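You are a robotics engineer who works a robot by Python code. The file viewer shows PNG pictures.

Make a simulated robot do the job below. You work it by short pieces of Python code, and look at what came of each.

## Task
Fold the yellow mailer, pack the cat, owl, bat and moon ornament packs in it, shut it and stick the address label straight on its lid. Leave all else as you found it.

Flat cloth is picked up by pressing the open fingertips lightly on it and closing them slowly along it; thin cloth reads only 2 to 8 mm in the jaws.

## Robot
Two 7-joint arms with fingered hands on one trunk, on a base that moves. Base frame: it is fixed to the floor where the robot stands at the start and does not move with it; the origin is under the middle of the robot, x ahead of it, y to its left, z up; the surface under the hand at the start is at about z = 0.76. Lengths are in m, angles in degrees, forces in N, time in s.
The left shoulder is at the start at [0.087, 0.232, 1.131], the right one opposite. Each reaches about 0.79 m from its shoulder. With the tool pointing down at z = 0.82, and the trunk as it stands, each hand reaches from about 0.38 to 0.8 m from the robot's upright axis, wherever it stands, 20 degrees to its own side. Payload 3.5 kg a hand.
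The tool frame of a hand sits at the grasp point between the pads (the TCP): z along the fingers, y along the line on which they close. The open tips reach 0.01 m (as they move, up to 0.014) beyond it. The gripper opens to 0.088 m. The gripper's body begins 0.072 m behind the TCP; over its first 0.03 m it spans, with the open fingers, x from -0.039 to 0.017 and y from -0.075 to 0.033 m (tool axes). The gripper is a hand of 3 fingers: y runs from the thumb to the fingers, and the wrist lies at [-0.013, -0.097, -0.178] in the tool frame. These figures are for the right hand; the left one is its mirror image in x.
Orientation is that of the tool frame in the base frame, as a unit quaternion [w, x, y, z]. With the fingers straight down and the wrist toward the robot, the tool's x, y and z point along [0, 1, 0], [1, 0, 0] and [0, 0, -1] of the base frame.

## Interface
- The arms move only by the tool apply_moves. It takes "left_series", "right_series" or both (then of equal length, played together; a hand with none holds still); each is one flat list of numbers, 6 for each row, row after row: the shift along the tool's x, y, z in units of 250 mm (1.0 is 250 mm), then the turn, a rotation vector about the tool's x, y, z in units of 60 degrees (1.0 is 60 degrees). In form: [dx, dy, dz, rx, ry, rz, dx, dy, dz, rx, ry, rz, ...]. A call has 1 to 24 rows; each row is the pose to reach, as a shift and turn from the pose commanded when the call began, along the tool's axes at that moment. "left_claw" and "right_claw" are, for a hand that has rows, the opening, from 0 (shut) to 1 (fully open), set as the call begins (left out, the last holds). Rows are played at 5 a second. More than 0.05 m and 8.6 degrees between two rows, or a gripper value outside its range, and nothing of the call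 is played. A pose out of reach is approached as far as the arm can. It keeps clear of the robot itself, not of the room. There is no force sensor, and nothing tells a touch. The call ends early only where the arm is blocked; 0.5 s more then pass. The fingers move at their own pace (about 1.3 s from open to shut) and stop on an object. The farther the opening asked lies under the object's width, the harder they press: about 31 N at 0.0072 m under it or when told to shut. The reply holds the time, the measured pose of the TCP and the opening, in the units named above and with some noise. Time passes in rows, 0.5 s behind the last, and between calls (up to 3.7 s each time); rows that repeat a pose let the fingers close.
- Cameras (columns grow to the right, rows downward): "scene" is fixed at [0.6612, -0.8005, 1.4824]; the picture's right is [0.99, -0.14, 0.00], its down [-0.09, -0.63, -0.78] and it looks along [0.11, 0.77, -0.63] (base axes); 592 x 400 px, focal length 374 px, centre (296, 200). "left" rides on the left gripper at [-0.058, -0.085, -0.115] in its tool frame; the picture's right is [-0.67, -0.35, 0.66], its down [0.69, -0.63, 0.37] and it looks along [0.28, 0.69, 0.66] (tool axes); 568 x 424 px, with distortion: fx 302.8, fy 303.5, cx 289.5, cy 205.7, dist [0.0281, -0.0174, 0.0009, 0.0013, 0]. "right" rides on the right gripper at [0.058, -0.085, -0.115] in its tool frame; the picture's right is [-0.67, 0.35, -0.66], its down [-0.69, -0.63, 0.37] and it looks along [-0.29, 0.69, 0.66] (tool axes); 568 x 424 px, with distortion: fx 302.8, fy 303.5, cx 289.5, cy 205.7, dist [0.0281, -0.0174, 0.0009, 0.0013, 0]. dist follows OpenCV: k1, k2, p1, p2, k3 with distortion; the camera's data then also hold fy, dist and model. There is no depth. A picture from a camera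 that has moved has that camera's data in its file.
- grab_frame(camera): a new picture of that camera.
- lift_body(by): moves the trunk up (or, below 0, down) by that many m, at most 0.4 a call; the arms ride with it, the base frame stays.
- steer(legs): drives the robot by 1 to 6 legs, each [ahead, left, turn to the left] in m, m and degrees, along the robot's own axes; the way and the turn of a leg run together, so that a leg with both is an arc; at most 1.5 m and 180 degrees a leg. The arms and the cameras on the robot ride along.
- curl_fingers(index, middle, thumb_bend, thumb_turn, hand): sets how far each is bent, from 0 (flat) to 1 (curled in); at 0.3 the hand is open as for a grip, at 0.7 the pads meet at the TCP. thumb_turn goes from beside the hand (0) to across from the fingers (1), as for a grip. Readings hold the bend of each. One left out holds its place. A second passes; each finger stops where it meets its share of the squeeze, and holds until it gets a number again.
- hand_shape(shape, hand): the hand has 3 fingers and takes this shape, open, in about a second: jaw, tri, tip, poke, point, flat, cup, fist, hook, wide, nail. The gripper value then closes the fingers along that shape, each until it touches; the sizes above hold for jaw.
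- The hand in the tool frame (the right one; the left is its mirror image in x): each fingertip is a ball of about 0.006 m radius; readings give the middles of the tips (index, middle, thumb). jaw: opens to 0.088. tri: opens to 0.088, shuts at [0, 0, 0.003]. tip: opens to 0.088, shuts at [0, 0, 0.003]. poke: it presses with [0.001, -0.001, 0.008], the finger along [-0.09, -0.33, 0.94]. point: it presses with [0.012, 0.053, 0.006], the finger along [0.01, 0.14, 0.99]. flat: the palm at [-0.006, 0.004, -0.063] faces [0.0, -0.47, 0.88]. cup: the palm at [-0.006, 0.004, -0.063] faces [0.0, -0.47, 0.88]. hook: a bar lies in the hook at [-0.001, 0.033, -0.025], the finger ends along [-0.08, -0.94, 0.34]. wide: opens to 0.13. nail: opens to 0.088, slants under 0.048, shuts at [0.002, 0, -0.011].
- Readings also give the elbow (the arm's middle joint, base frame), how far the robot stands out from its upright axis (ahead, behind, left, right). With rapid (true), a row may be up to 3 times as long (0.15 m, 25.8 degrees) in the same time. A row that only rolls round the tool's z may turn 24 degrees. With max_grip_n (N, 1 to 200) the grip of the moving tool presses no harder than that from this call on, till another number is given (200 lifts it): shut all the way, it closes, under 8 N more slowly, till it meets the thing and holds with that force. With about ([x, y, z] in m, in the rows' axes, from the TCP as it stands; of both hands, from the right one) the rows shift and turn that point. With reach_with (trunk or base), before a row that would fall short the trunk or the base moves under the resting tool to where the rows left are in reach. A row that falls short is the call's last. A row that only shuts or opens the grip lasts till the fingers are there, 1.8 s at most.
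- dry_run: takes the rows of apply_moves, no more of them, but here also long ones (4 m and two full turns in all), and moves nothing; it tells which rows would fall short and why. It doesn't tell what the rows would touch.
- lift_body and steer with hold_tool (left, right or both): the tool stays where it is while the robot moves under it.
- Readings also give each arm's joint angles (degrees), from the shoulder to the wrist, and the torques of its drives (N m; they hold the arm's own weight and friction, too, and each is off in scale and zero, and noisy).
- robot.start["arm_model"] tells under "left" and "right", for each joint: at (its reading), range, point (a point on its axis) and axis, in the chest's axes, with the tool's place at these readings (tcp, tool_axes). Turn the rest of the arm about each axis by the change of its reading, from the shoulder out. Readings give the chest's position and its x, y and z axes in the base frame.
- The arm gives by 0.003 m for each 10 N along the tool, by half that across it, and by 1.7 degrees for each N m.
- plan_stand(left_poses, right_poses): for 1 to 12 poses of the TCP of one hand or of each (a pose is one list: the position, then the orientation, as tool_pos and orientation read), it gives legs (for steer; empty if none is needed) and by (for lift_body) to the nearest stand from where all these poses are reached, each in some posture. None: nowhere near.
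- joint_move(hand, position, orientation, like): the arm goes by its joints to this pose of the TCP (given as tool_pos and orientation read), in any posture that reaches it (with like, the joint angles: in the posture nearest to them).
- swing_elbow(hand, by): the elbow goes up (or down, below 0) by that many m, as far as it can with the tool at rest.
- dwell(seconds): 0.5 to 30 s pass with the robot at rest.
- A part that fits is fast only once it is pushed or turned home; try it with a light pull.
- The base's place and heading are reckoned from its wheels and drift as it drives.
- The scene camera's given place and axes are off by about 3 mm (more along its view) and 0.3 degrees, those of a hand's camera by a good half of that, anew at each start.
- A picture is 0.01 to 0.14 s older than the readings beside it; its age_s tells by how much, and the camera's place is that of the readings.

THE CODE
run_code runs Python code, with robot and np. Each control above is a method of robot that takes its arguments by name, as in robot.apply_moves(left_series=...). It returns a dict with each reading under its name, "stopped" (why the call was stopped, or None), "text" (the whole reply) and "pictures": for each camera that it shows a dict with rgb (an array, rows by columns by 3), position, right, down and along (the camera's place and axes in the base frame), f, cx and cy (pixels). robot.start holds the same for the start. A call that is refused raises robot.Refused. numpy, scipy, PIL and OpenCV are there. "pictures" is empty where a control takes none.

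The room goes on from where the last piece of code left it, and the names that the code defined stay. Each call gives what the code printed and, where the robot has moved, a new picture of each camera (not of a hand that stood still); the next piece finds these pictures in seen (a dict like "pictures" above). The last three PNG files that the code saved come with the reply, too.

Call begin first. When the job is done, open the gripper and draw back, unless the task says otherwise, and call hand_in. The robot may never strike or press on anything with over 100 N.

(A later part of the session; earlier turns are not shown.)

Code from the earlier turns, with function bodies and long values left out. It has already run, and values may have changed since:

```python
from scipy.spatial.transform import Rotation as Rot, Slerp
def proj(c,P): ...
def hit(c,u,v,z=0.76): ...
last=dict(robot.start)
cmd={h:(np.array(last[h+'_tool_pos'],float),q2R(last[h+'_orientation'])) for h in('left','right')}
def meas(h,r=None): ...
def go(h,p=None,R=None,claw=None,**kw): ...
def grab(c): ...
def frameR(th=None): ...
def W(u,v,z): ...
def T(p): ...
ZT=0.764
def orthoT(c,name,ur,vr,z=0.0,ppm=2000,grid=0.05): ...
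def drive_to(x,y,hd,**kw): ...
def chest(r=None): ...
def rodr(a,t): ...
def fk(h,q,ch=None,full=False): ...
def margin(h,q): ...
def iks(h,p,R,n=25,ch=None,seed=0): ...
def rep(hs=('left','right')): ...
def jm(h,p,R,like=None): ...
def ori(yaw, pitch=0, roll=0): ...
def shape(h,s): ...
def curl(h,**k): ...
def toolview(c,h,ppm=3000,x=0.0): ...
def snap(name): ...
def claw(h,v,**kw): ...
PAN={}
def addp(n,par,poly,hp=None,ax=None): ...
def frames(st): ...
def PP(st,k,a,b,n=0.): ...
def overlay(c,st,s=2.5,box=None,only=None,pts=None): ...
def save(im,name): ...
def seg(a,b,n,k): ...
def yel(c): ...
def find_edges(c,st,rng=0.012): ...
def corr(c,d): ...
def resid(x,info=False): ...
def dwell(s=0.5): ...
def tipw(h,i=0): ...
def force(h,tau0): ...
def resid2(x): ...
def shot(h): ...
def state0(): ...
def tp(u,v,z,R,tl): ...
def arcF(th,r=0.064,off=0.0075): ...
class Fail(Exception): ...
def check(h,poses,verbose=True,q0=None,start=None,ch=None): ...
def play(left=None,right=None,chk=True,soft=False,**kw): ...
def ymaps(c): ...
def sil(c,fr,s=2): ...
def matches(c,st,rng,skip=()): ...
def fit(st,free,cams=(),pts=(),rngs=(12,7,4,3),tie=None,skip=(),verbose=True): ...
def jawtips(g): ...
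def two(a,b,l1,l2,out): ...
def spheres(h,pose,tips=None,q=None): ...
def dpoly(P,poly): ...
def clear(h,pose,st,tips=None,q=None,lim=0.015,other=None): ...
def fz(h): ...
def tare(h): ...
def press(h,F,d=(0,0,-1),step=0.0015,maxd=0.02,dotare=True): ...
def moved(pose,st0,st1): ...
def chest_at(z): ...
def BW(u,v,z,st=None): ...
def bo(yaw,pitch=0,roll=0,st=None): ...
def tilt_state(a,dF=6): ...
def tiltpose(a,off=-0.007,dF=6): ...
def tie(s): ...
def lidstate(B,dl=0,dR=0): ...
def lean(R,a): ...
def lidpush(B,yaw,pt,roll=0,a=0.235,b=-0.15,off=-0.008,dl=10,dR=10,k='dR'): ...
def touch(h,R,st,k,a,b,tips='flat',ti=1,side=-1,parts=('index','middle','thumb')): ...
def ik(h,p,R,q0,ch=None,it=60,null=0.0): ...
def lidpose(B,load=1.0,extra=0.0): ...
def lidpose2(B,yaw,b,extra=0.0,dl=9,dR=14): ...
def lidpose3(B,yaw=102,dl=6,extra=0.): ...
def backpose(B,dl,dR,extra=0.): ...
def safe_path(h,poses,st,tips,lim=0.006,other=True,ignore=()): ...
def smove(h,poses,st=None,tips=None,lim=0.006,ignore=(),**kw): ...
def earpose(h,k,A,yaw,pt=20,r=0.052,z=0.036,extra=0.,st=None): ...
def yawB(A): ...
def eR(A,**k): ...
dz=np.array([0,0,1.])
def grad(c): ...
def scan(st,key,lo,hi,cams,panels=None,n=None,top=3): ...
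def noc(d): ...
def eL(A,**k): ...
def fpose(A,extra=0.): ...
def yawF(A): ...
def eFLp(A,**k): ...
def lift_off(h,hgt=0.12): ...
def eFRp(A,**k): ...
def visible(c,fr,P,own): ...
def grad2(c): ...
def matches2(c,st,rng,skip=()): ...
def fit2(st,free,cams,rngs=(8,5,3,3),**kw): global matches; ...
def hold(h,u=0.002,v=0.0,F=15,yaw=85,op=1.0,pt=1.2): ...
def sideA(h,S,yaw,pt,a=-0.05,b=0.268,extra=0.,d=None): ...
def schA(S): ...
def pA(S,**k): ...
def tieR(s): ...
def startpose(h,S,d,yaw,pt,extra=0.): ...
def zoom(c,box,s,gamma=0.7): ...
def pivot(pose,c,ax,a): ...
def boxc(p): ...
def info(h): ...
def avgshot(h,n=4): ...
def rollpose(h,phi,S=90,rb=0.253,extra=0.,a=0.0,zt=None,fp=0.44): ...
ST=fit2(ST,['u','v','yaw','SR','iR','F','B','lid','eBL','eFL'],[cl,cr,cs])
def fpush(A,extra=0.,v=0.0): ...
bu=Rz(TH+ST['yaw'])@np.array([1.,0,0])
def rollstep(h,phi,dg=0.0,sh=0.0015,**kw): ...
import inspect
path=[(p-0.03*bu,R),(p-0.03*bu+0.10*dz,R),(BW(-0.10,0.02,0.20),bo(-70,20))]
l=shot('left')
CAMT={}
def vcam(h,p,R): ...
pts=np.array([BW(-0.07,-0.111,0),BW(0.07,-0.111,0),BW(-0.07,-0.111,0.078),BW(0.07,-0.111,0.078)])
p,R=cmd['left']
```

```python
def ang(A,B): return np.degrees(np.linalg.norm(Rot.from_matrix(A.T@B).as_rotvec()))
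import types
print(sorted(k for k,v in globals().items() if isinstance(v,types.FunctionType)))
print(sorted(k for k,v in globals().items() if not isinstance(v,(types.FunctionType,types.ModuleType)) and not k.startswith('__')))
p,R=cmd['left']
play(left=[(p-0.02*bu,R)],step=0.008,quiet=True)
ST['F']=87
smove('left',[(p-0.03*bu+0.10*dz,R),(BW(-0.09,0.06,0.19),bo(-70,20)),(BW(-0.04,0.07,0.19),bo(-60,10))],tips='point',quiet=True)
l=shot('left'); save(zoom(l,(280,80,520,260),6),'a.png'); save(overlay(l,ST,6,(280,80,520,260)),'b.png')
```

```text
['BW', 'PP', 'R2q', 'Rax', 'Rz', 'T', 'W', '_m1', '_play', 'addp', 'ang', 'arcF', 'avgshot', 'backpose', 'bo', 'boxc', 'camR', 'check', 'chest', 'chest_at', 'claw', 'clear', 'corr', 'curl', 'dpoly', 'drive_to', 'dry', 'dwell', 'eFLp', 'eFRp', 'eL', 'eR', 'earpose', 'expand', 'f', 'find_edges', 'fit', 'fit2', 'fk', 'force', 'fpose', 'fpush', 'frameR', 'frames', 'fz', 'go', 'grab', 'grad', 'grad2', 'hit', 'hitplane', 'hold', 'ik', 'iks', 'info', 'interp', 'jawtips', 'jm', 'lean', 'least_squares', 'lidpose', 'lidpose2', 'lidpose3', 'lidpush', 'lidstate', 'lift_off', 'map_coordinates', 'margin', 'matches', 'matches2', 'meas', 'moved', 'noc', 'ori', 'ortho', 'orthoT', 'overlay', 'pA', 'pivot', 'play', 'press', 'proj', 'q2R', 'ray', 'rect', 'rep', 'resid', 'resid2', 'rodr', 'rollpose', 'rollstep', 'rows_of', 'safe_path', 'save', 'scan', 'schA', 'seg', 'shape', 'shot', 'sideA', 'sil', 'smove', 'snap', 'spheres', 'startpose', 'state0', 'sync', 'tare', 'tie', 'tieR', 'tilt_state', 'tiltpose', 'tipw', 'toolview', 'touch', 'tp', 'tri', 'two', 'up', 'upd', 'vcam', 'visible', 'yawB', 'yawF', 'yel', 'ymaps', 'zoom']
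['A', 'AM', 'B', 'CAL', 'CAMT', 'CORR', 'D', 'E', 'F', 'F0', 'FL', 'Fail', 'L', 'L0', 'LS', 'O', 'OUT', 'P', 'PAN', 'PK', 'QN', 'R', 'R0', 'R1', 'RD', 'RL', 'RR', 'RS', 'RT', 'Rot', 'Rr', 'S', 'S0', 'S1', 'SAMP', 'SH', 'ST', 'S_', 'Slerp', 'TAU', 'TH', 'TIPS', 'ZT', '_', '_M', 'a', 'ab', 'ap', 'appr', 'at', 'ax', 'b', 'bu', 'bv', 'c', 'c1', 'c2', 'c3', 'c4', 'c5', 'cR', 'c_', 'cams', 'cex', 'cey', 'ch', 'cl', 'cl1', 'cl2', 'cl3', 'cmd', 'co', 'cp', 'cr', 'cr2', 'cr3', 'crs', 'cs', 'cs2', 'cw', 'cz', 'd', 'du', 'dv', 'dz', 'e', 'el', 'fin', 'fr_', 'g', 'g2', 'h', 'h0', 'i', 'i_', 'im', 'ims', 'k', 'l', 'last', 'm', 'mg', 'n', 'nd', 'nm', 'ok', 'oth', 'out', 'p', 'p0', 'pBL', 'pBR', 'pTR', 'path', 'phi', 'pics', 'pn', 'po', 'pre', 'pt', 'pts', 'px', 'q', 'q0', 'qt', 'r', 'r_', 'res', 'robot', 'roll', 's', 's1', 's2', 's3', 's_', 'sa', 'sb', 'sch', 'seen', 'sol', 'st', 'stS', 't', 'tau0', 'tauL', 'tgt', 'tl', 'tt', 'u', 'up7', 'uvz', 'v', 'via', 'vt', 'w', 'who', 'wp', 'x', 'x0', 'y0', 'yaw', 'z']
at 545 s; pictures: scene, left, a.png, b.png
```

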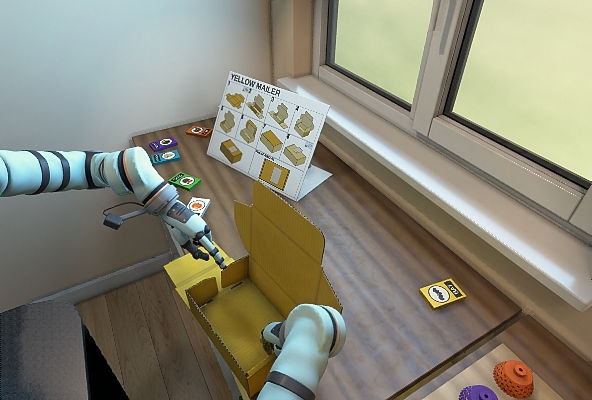

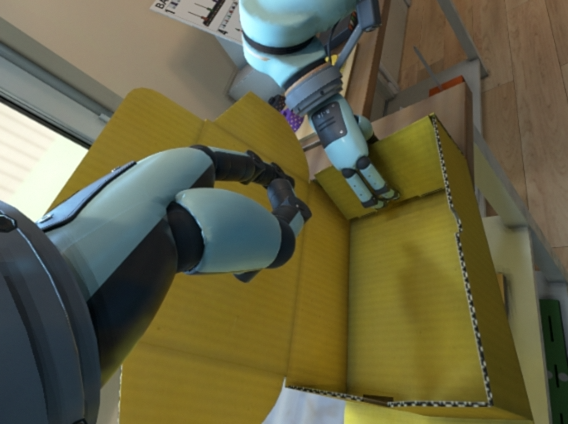

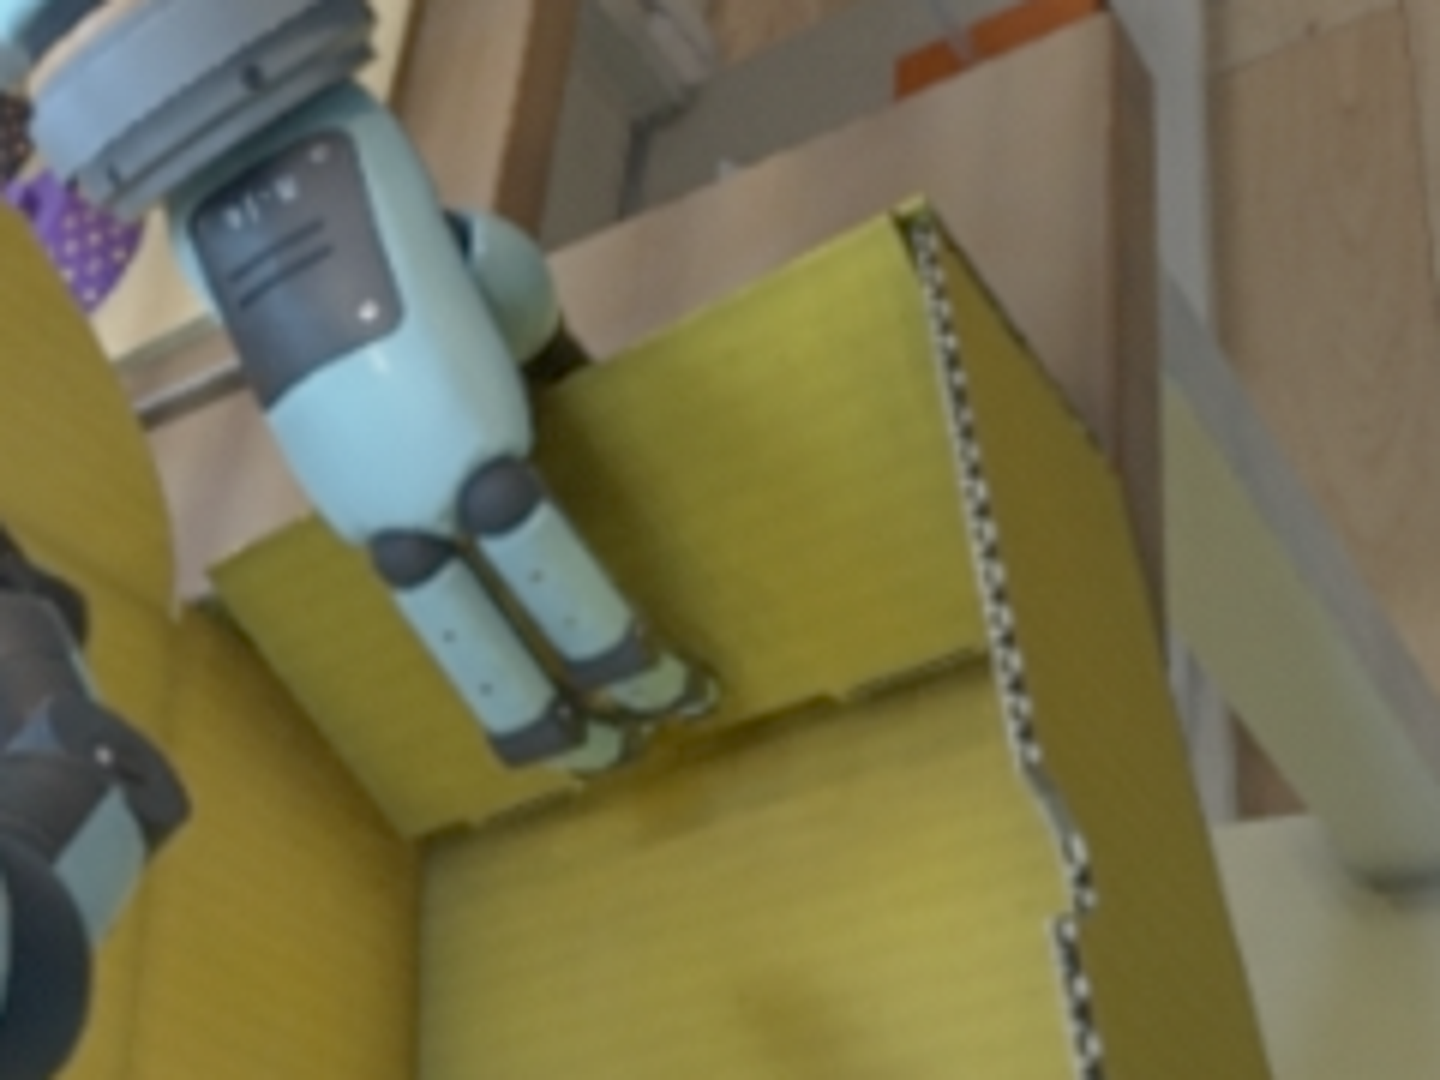

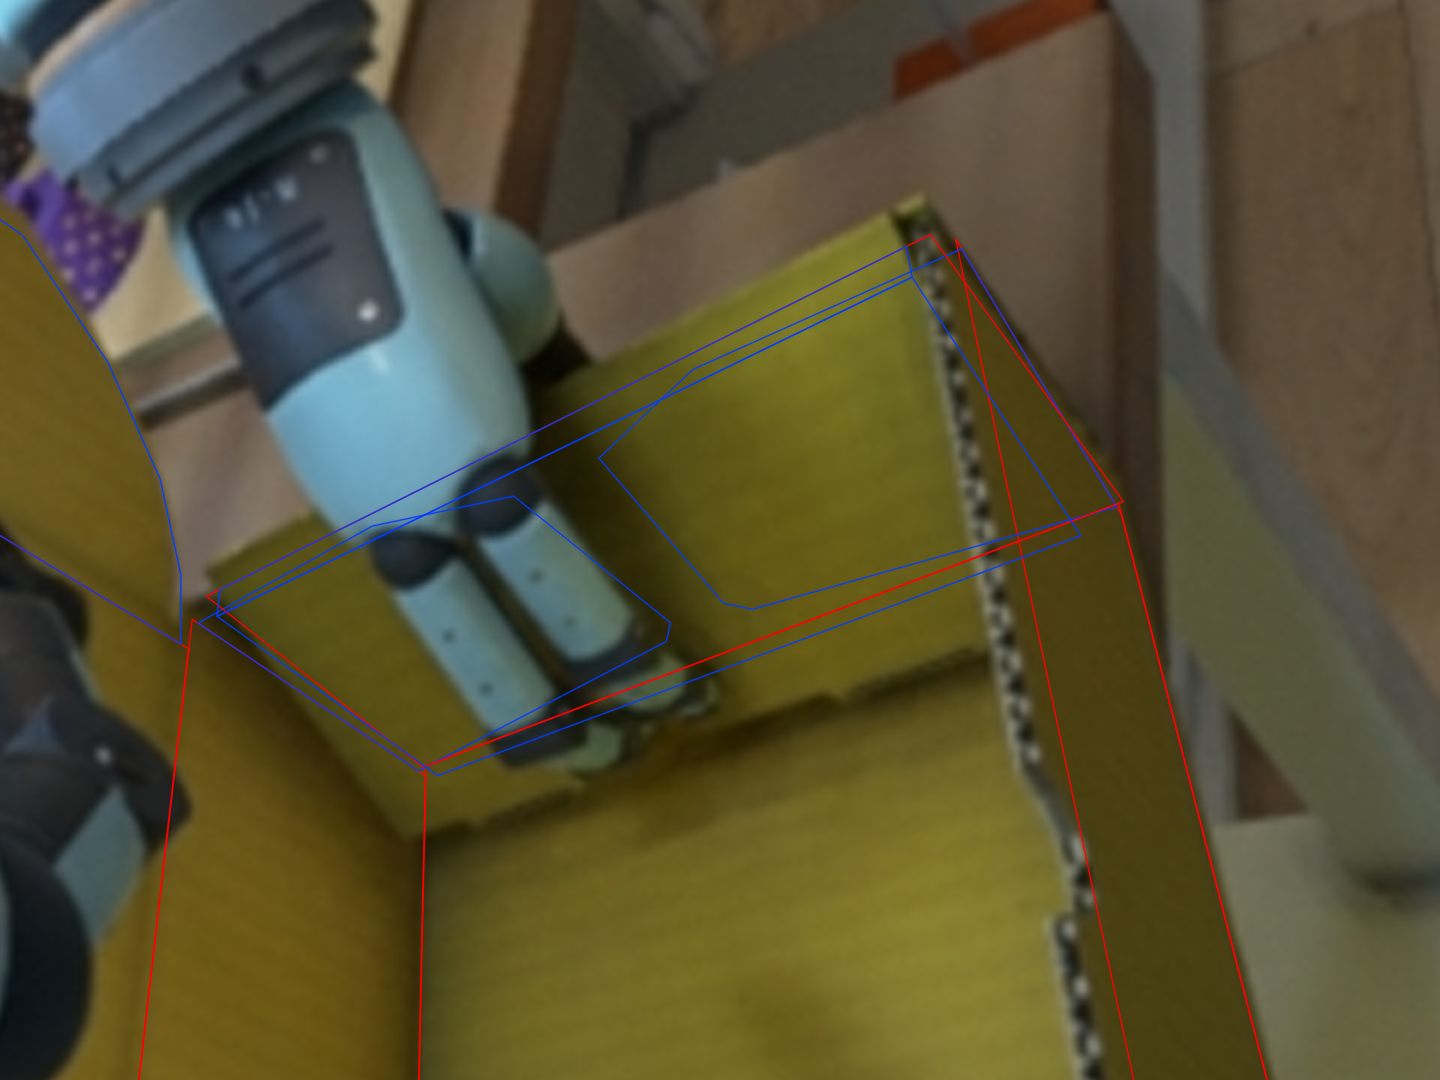

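```python
for k in('base','SR','pR','iR','eFR'): print(k,{kk:(np.round(vv,4).tolist() if isinstance(vv,np.ndarray) else vv) for kk,vv in PAN[k].items()})
cl=avgshot('left'); cr=avgshot('right')
s=dict(ST,SR=85,pR=75,iR=90,F=89)
save(overlay(cl,s,6,(280,80,520,260)),'a.png'); save(overlay(cr,s,4,(100,0,480,300)),'b.png')
```

```text
base {'par': None, 'poly': [[-0.076, -0.1194, 0.0], [-0.076, 0.1194, 0.0], [0.076, 0.1194, 0.0], [0.076, -0.1194, 0.0]], 'hp': None, 'ax': None}
SR {'par': 'base', 'poly': [[-0.0768, -0.1194, 0.0], [-0.0768, -0.1975, 0.0], [0.0768, -0.1975, 0.0], [0.0768, -0.1194, 0.0]], 'hp': [0.0, -0.1194, 0.0], 'ax': [-1.0, 0.0, 0.0]}
pR {'par': 'SR', 'poly': [[-0.073, -0.1975, 0.0], [-0.073, -0.2048, 0.0], [0.073, -0.2048, 0.0], [0.073, -0.1975, 0.0]], 'hp': [0.0, -0.1975, 0.0], 'ax': [-1.0, 0.0, 0.0]}
iR {'par': 'pR', 'poly': [[-0.073, -0.2048, 0.0], [-0.0698, -0.279, 0.0], [0.0698, -0.279, 0.0], [0.073, -0.2048, 0.0]], 'hp': [0.0, -0.2048, 0.0], 'ax': [-1.0, 0.0, 0.0]}
eFR {'par': 'F', 'poly': [[-0.0786, -0.1166, 0.0], [-0.0786, -0.184, 0.0], [-0.083, -0.188, 0.0], [-0.1345, -0.188, 0.0], [-0.1473, -0.163, 0.0], [-0.151, -0.1166, 0.0]], 'hp': [0.0, -0.1166, 0.0], 'ax': [-1.0, 0.0, 0.0]}
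at 545 s; pictures: a.png, b.png
```

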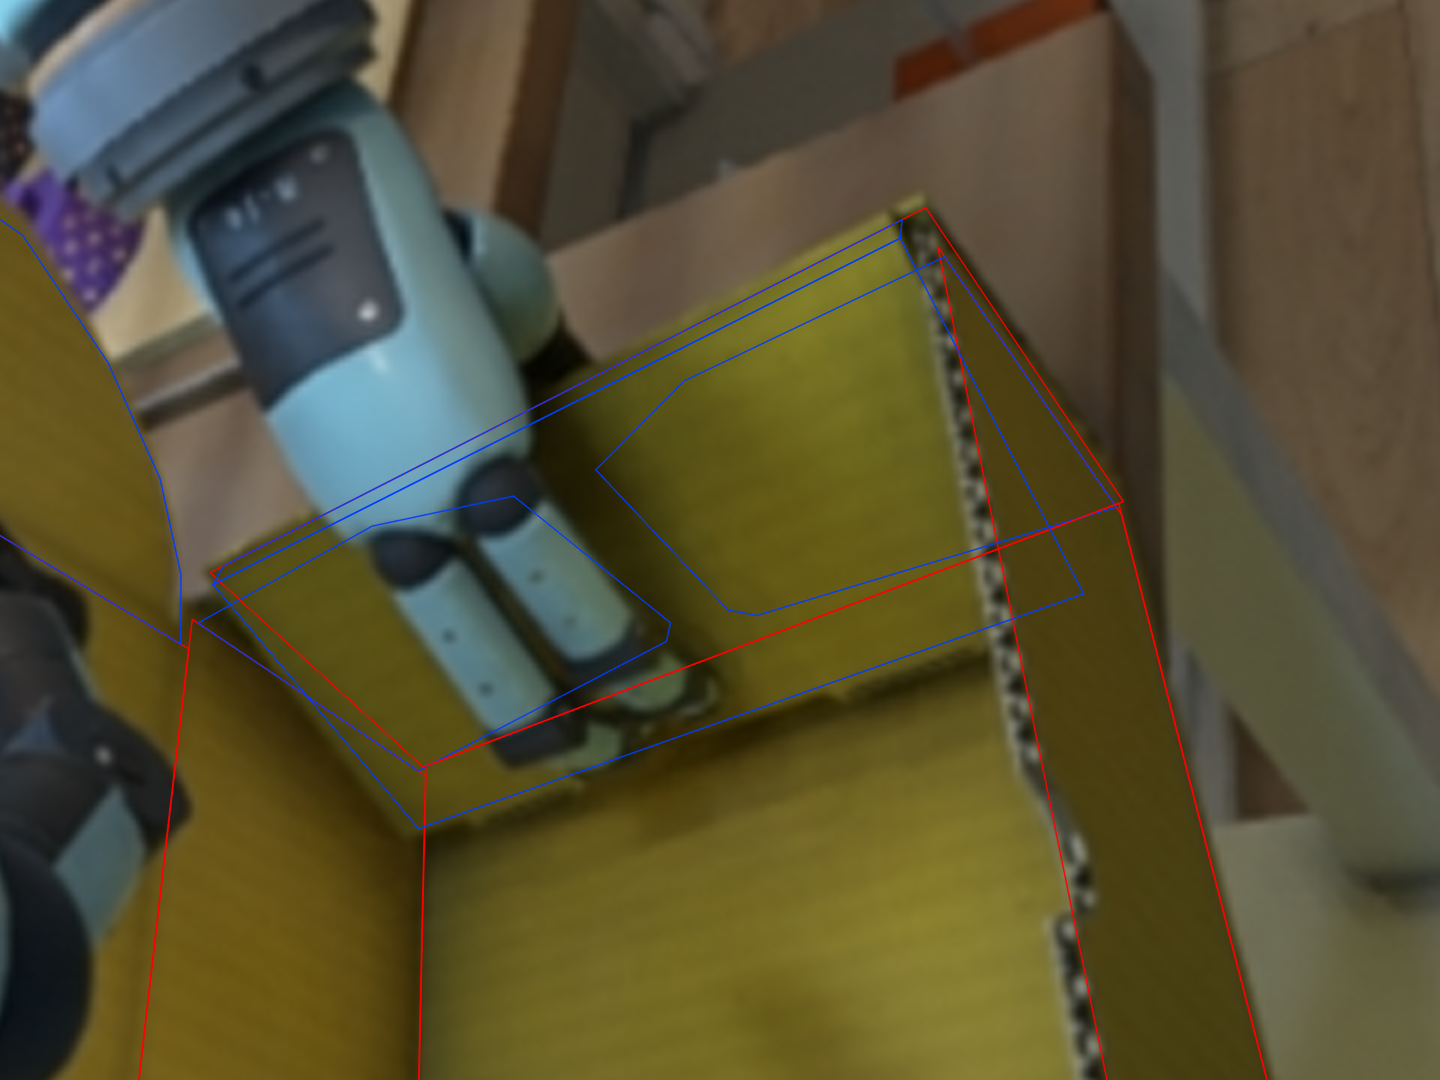

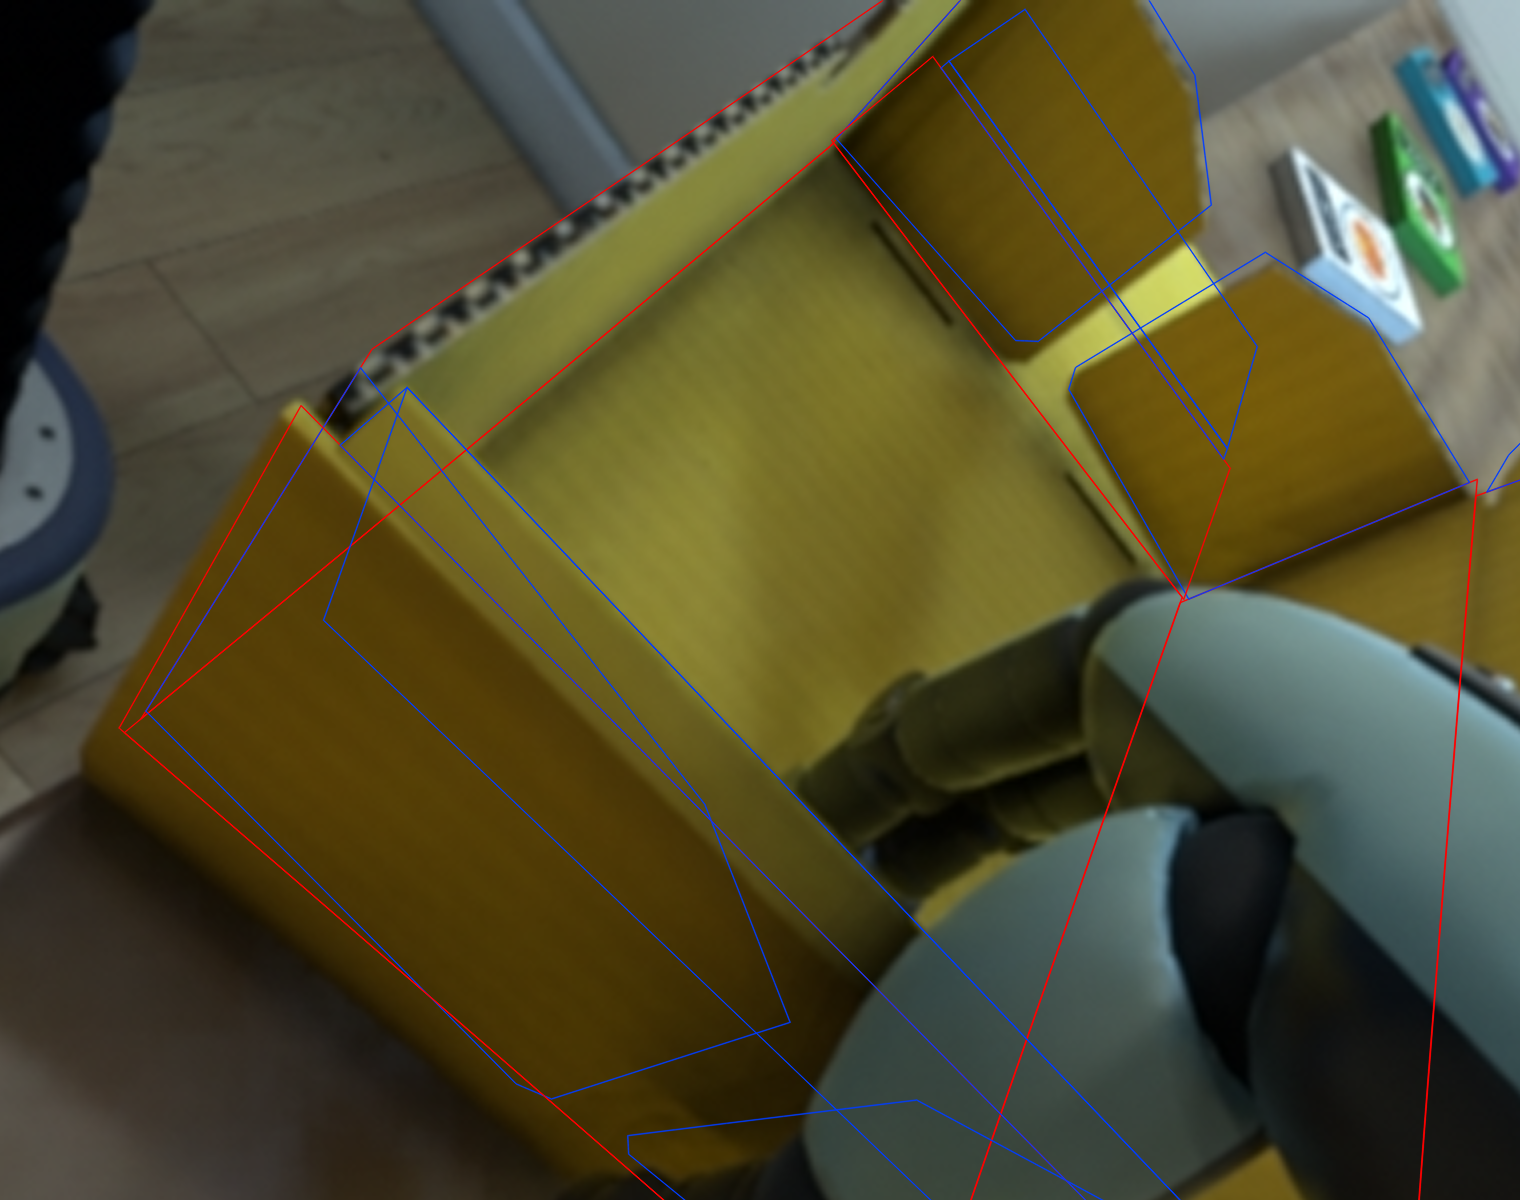

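```python
cs=avgshot('scene')
s=dict(ST,SR=88,pR=75,iR=88,F=90,v=ST['v']-0.005)
def px(x,y,sc,box): return ((x+.5)/sc-.5+box[0],(y+.5)/sc-.5+box[1])
bl=(280,80); br=(100,0)
pp=[(cr,'SR',(-0.0768,-0.1194),px(84,770,4,br)),(cr,'SR',(-0.0768,-0.1975),px(293,405,4,br)),(cr,'pR',(-0.073,-0.2048),px(400,388,4,br)),(cr,'pR',(-0.073,-0.1975),px(335,432,4,br)),
(cr,'base',(-0.076,0.1166),px(836,152,4,br)),(cr,'B',(0.1535,0.1166),px(1480,497,4,br)),
(cl,'SR',(-0.0768,-0.1975),px(922,198,6,bl)),(cl,'iR',(0.0698,-0.279),px(415,838,6,bl)),(cl,'SR',(-0.0768,-0.1194),px(1115,472,6,bl)),(cl,'pR',(0.073,-0.2048),px(208,572,6,bl))]
s=fit(s,['u','v','yaw','SR','pR','iR','B'],pts=pp)
s2=fit2(s,['u','v','yaw','SR','pR','iR','F','B','lid','eFL','eBL','dR'],[cl,cr,cs],rngs=(5,3,3))
save(overlay(cl,s2,6,(280,80,520,260)),'a.png'); save(overlay(cr,s2,4,(100,0,480,300)),'b.png')
# slots
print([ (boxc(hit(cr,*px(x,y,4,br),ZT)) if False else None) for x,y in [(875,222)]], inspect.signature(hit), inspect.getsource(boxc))
```

```text
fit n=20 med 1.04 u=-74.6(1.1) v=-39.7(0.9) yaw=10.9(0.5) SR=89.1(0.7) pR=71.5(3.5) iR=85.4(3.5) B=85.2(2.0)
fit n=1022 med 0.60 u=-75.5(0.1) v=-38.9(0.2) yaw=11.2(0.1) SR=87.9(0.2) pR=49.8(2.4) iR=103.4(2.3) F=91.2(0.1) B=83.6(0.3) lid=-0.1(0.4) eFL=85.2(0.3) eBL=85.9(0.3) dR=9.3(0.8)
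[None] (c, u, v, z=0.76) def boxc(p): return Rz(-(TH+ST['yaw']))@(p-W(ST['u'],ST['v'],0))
at 545 s; pictures: a.png, b.png
```

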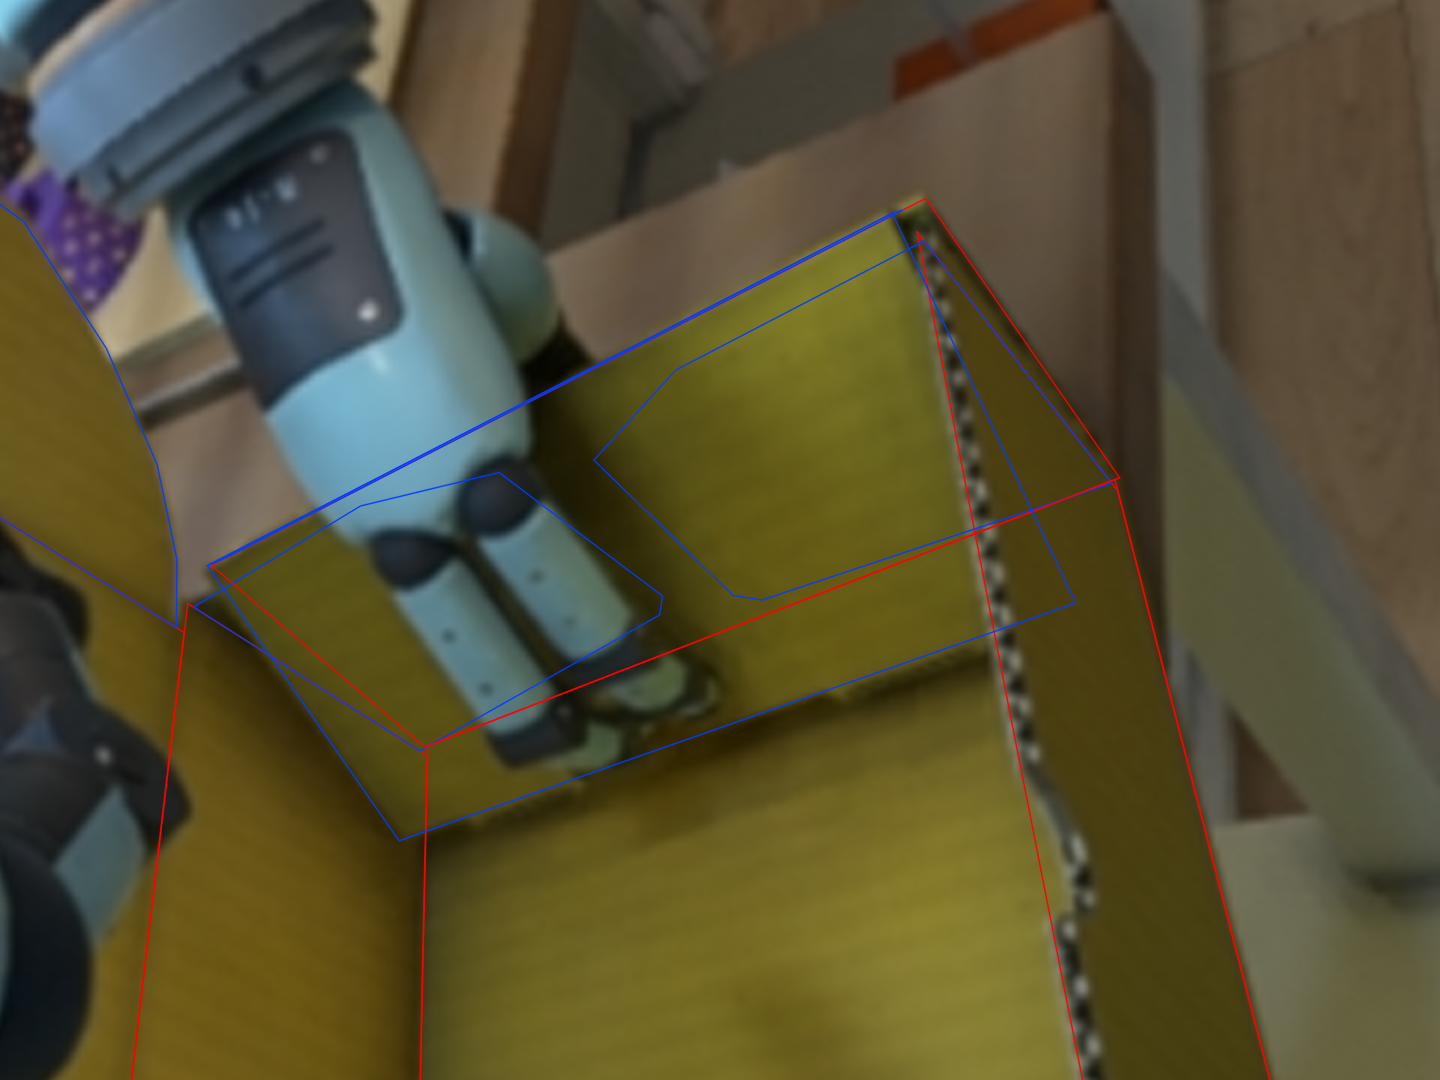

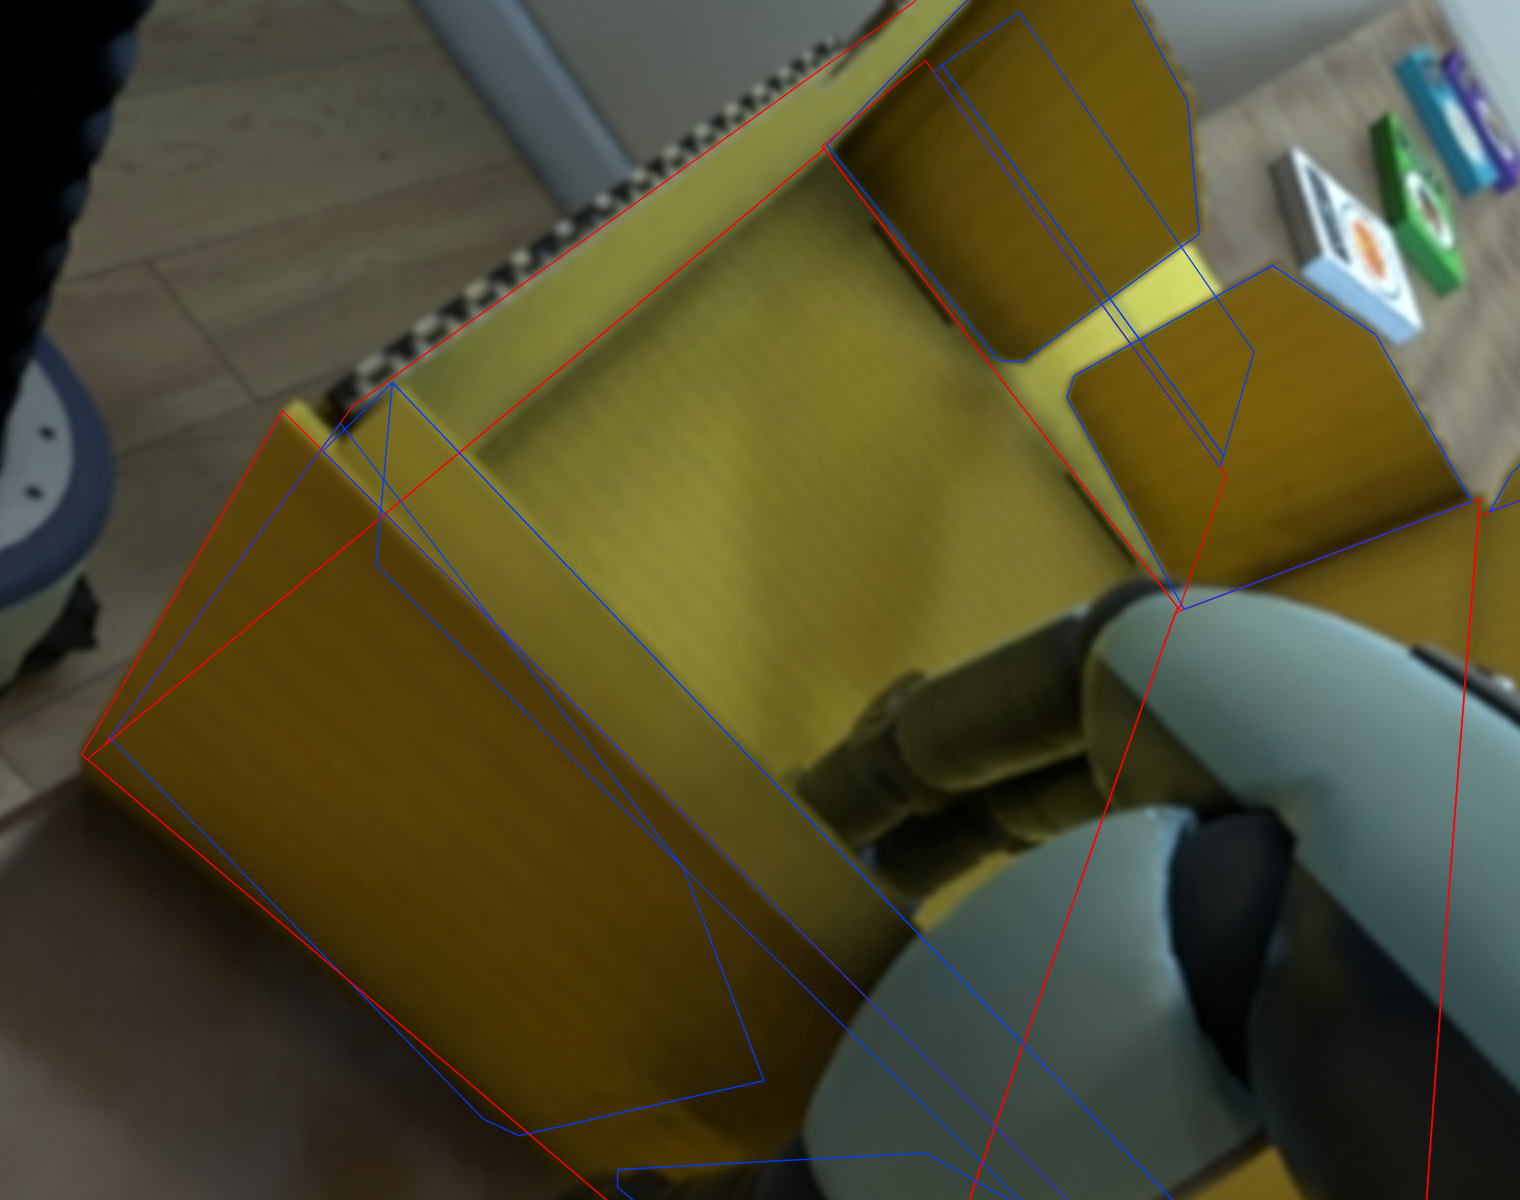

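```python
ST.update({k:s2[k] for k in('u','v','yaw','F','B','lid','eFL','eBL','dR')}); ST.update(SR=89,pR=65,iR=90,F=90.5,B=84.5)
print('slots',[boxc(hit(cr,*px(x,y,4,br),ZT)).round(4) for x,y in [(875,222),(950,323),(1068,475),(1135,562)]])
p,R=cmd['right']; print(boxc(p), np.degrees(np.arcsin(R[2,1])))
tg=np.array([BW(-0.05,-0.111,0),BW(0.05,-0.111,0),BW(-0.07,-0.111,0.078),BW(0.07,-0.111,0.078)])
for uvz,an in [((-0.02,0.02,0.13),(-75,15)),((-0.01,0.02,0.12),(-80,20)),((-0.02,0.03,0.12),(-75,25)),((-0.01,0.04,0.12),(-70,20))]:
    P=BW(*uvz);Rr=bo(*an); c=vcam('left',P,Rr); print(uvz,an,boxc(c['position']).round(3),proj(c,tg).round(0).tolist(), check('left',[(P,Rr)])[0])
```

```text
slots [array([-0.0553,  0.1154,  0.    ]), array([-0.0249,  0.1143,  0.    ]), array([0.0254, 0.1145, 0.    ]), array([0.0562, 0.1142, 0.    ])]
[ 0.00034435 -0.11145707  0.03293713] -5.308700354772614
check left min margin 16 at [ 46.  42. -36. 128.  73. -83.  43.] max err 0.0000 end [ 45.  37. -40. 116.  73. -69.  20.]
(-0.02, 0.02, 0.13) (-75, 15) [-0.105  0.113  0.221] [[417.0, 198.0], [337.0, 245.0], [388.0, 134.0], [274.0, 220.0]] True
check left min margin 17 at [ 44.  42. -35. 127.  73. -79.  38.] max err 0.0000 end [ 42.  37. -38. 111.  80. -61.   4.]
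(-0.01, 0.02, 0.12) (-80, 20) [-0.088  0.127  0.201] [[420.0, 202.0], [341.0, 257.0], [387.0, 134.0], [275.0, 229.0]] True
check left min margin 15 at [ 42.  42. -35. 129.  70. -78.  39.] max err 0.0000 end [ 35.  38. -36. 117.  71. -55.   7.]
(-0.02, 0.03, 0.12) (-75, 25) [-0.109  0.137  0.19 ] [[432.0, 208.0], [351.0, 258.0], [398.0, 139.0], [287.0, 227.0]] True
check left min margin 15 at [ 43.  42. -35. 129.  71. -81.  42.] max err 0.0000 end [ 37.  38. -36. 118.  67. -62.  18.]
(-0.01, 0.04, 0.12) (-70, 20) [-0.106  0.132  0.201] [[440.0, 179.0], [356.0, 227.0], [411.0, 108.0], [293.0, 196.0]] True
at 545 s; pictures: none, as the robot has not moved
```

```python
smove('left',[(BW(-0.015,0.03,0.125),bo(-75,22))],tips='point',quiet=True)
Rr=bo(90,-2)
play(right=[(BW(0.0,-0.1145,0.030),Rr)],rc=0.02/0.088,step=0.003,quiet=True,max_grip_n=30); dwell(0.5); print(last['right_finger_gap']); info('right')
play(right=[cmd['right']]*3,rc=0.011/0.088,quiet=True); dwell(0.7); print(last['right_finger_gap']); info('right')
cl=avgshot('left'); save(zoom(cl,(260,100,500,280),6),'a.png')
cr=avgshot('right'); save(zoom(cr,(130,40,330,220),6),'b.png')
```

```text
0.0169
tips [[-3.0, -102.0, 26.0], [11.0, -101.0, 26.0], [2.0, -120.0, 29.0]] bend [0.67, 0.65, 0.64, 1.0] F [-2.2 -0.2  0.2] err [ 1.8  1.4 -1.1]
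0.0113
tips [[-3.0, -102.0, 25.0], [13.0, -101.0, 25.0], [2.0, -125.0, 27.0]] bend [0.65, 0.65, 0.65, 1.0] F [-2.8  0.4  1.3] err [ 1.8  1.6 -0.8]
at 550 s; pictures: scene, right, left, a.png, b.png
```

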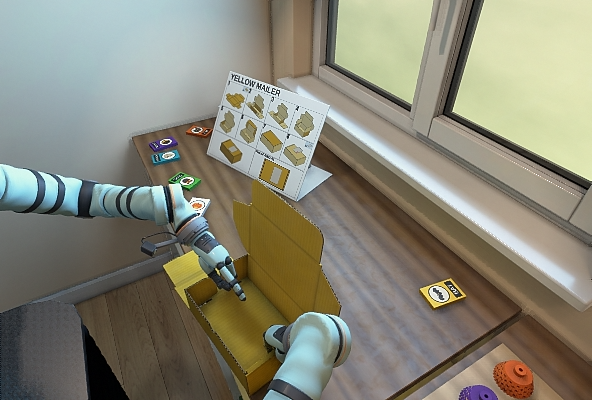

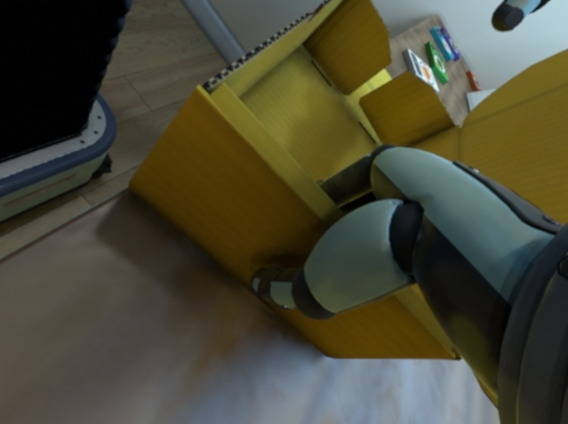

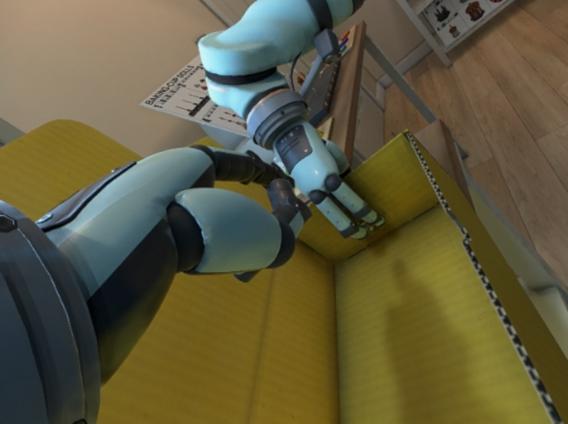

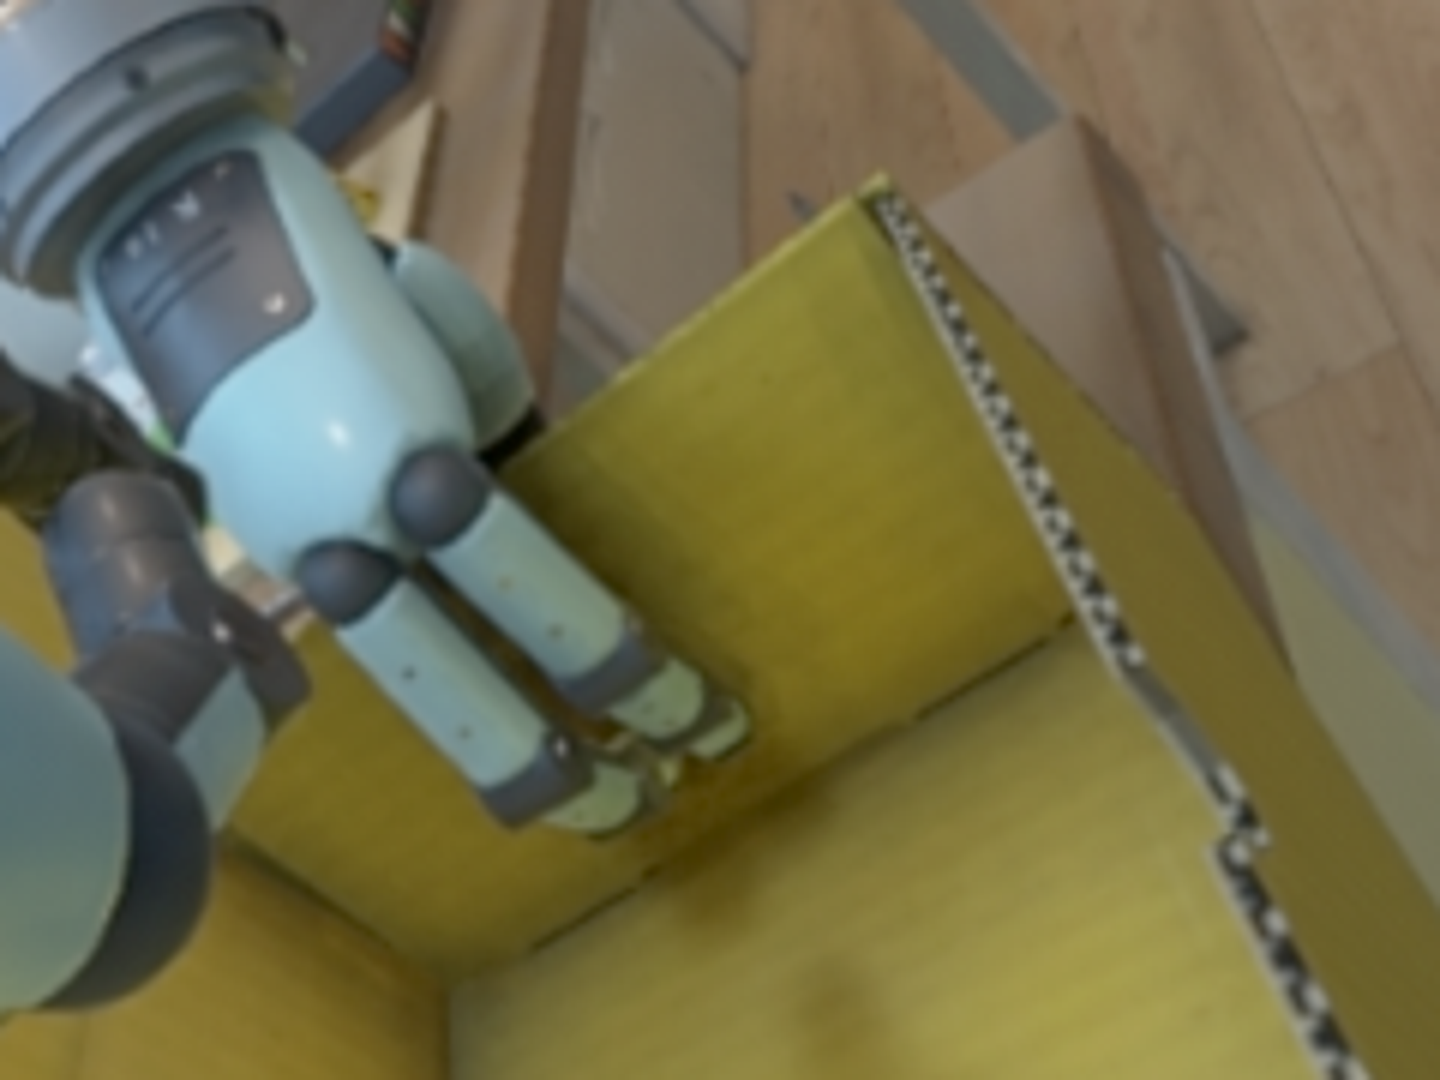

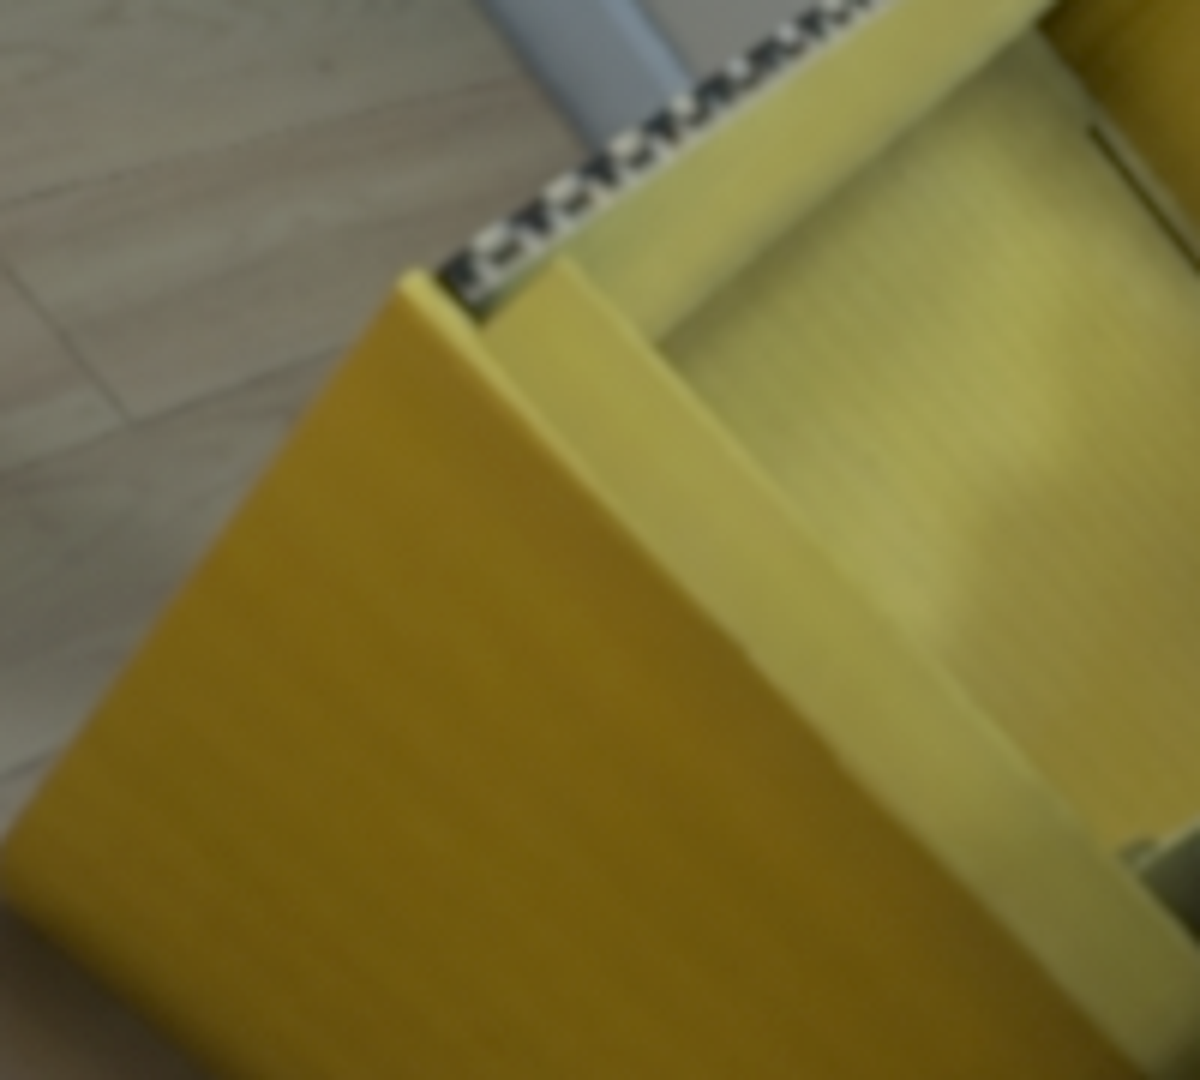

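```python
ims=[zoom(cl,(320,180,460,280),5)]
tare('right')
for i in range(8):
    go('right',cmd['right'][0]-0.002*dz,quiet=True,chk=False); f_=fz('right')
    print(i,boxc(meas('right')[0]).round(4),last['right_finger_gap'],end=' '); info('right')
    if f_[2]>14: break
cl2=avgshot('left'); ims.append(zoom(cl2,(320,180,460,280),5)); save(np.hstack(ims),'a.png')
cr2=avgshot('right'); save(np.hstack([zoom(k,(170,60,300,180),6) for k in (cr,cr2)]),'b.png')
```

```text
0 [ 0.0009 -0.113   0.0276] 0.0089 tips [[-4.0, -103.0, 23.0], [11.0, -102.0, 24.0], [0.0, -124.0, 25.0]] bend [0.65, 0.65, 0.66, 1.0] F [-1.5 -1.7  1.9] err [ 0.9  1.5 -0.4]
1 [ 0.     -0.1124  0.0247] 0.0112 tips [[-5.0, -102.0, 20.0], [10.0, -101.0, 21.0], [-0.0, -124.0, 23.0]] bend [0.65, 0.65, 0.65, 1.0] F [-1.3 -1.3  1.6] err [ 0.   2.1 -1.3]
2 [ 0.0005 -0.1122  0.0216] 0.01 tips [[-5.0, -102.0, 17.0], [10.0, -101.0, 18.0], [1.0, -124.0, 19.0]] bend [0.65, 0.65, 0.66, 1.0] F [-0.1 -0.6  1.5] err [ 0.5  2.3 -2.4]
3 [-0.0002 -0.1132  0.0215] 0.01 tips [[-5.0, -103.0, 17.0], [9.0, -102.0, 18.0], [0.0, -125.0, 19.0]] bend [0.65, 0.65, 0.66, 1.0] F [-0.1 -0.9  1.6] err [-0.2  1.3 -0.5]
4 [ 0.0007 -0.1125  0.0197] 0.0099 tips [[-4.0, -102.0, 15.0], [10.0, -101.0, 16.0], [1.0, -125.0, 17.0]] bend [0.65, 0.65, 0.66, 1.0] F [ 0.1 -0.8  1.1] err [ 0.7  2.  -0.3]
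5 [-0.0005 -0.1123  0.018 ] 0.0099 tips [[-6.0, -102.0, 14.0], [9.0, -101.0, 15.0], [0.0, -124.0, 15.0]] bend [0.65, 0.65, 0.66, 1.0] F [ 0.5 -0.5  0.8] err [-0.5  2.2  0. ]
6 [ 0.0002 -0.1134  0.0147] 0.0098 tips [[-5.0, -103.0, 10.0], [10.0, -102.0, 11.0], [1.0, -126.0, 12.0]] bend [0.65, 0.65, 0.66, 1.0] F [ 0.4 -1.7  0.2] err [ 0.2  1.1 -1.3]
7 [-0.0016 -0.113   0.0133] 0.0098 tips [[-7.0, -103.0, 9.0], [8.0, -102.0, 10.0], [-1.0, -125.0, 10.0]] bend [0.65, 0.65, 0.66, 1.0] F [-0.7 -1.7  1.2] err [-1.6  1.5 -0.7]
at 554 s; pictures: scene, right, a.png, b.png
```

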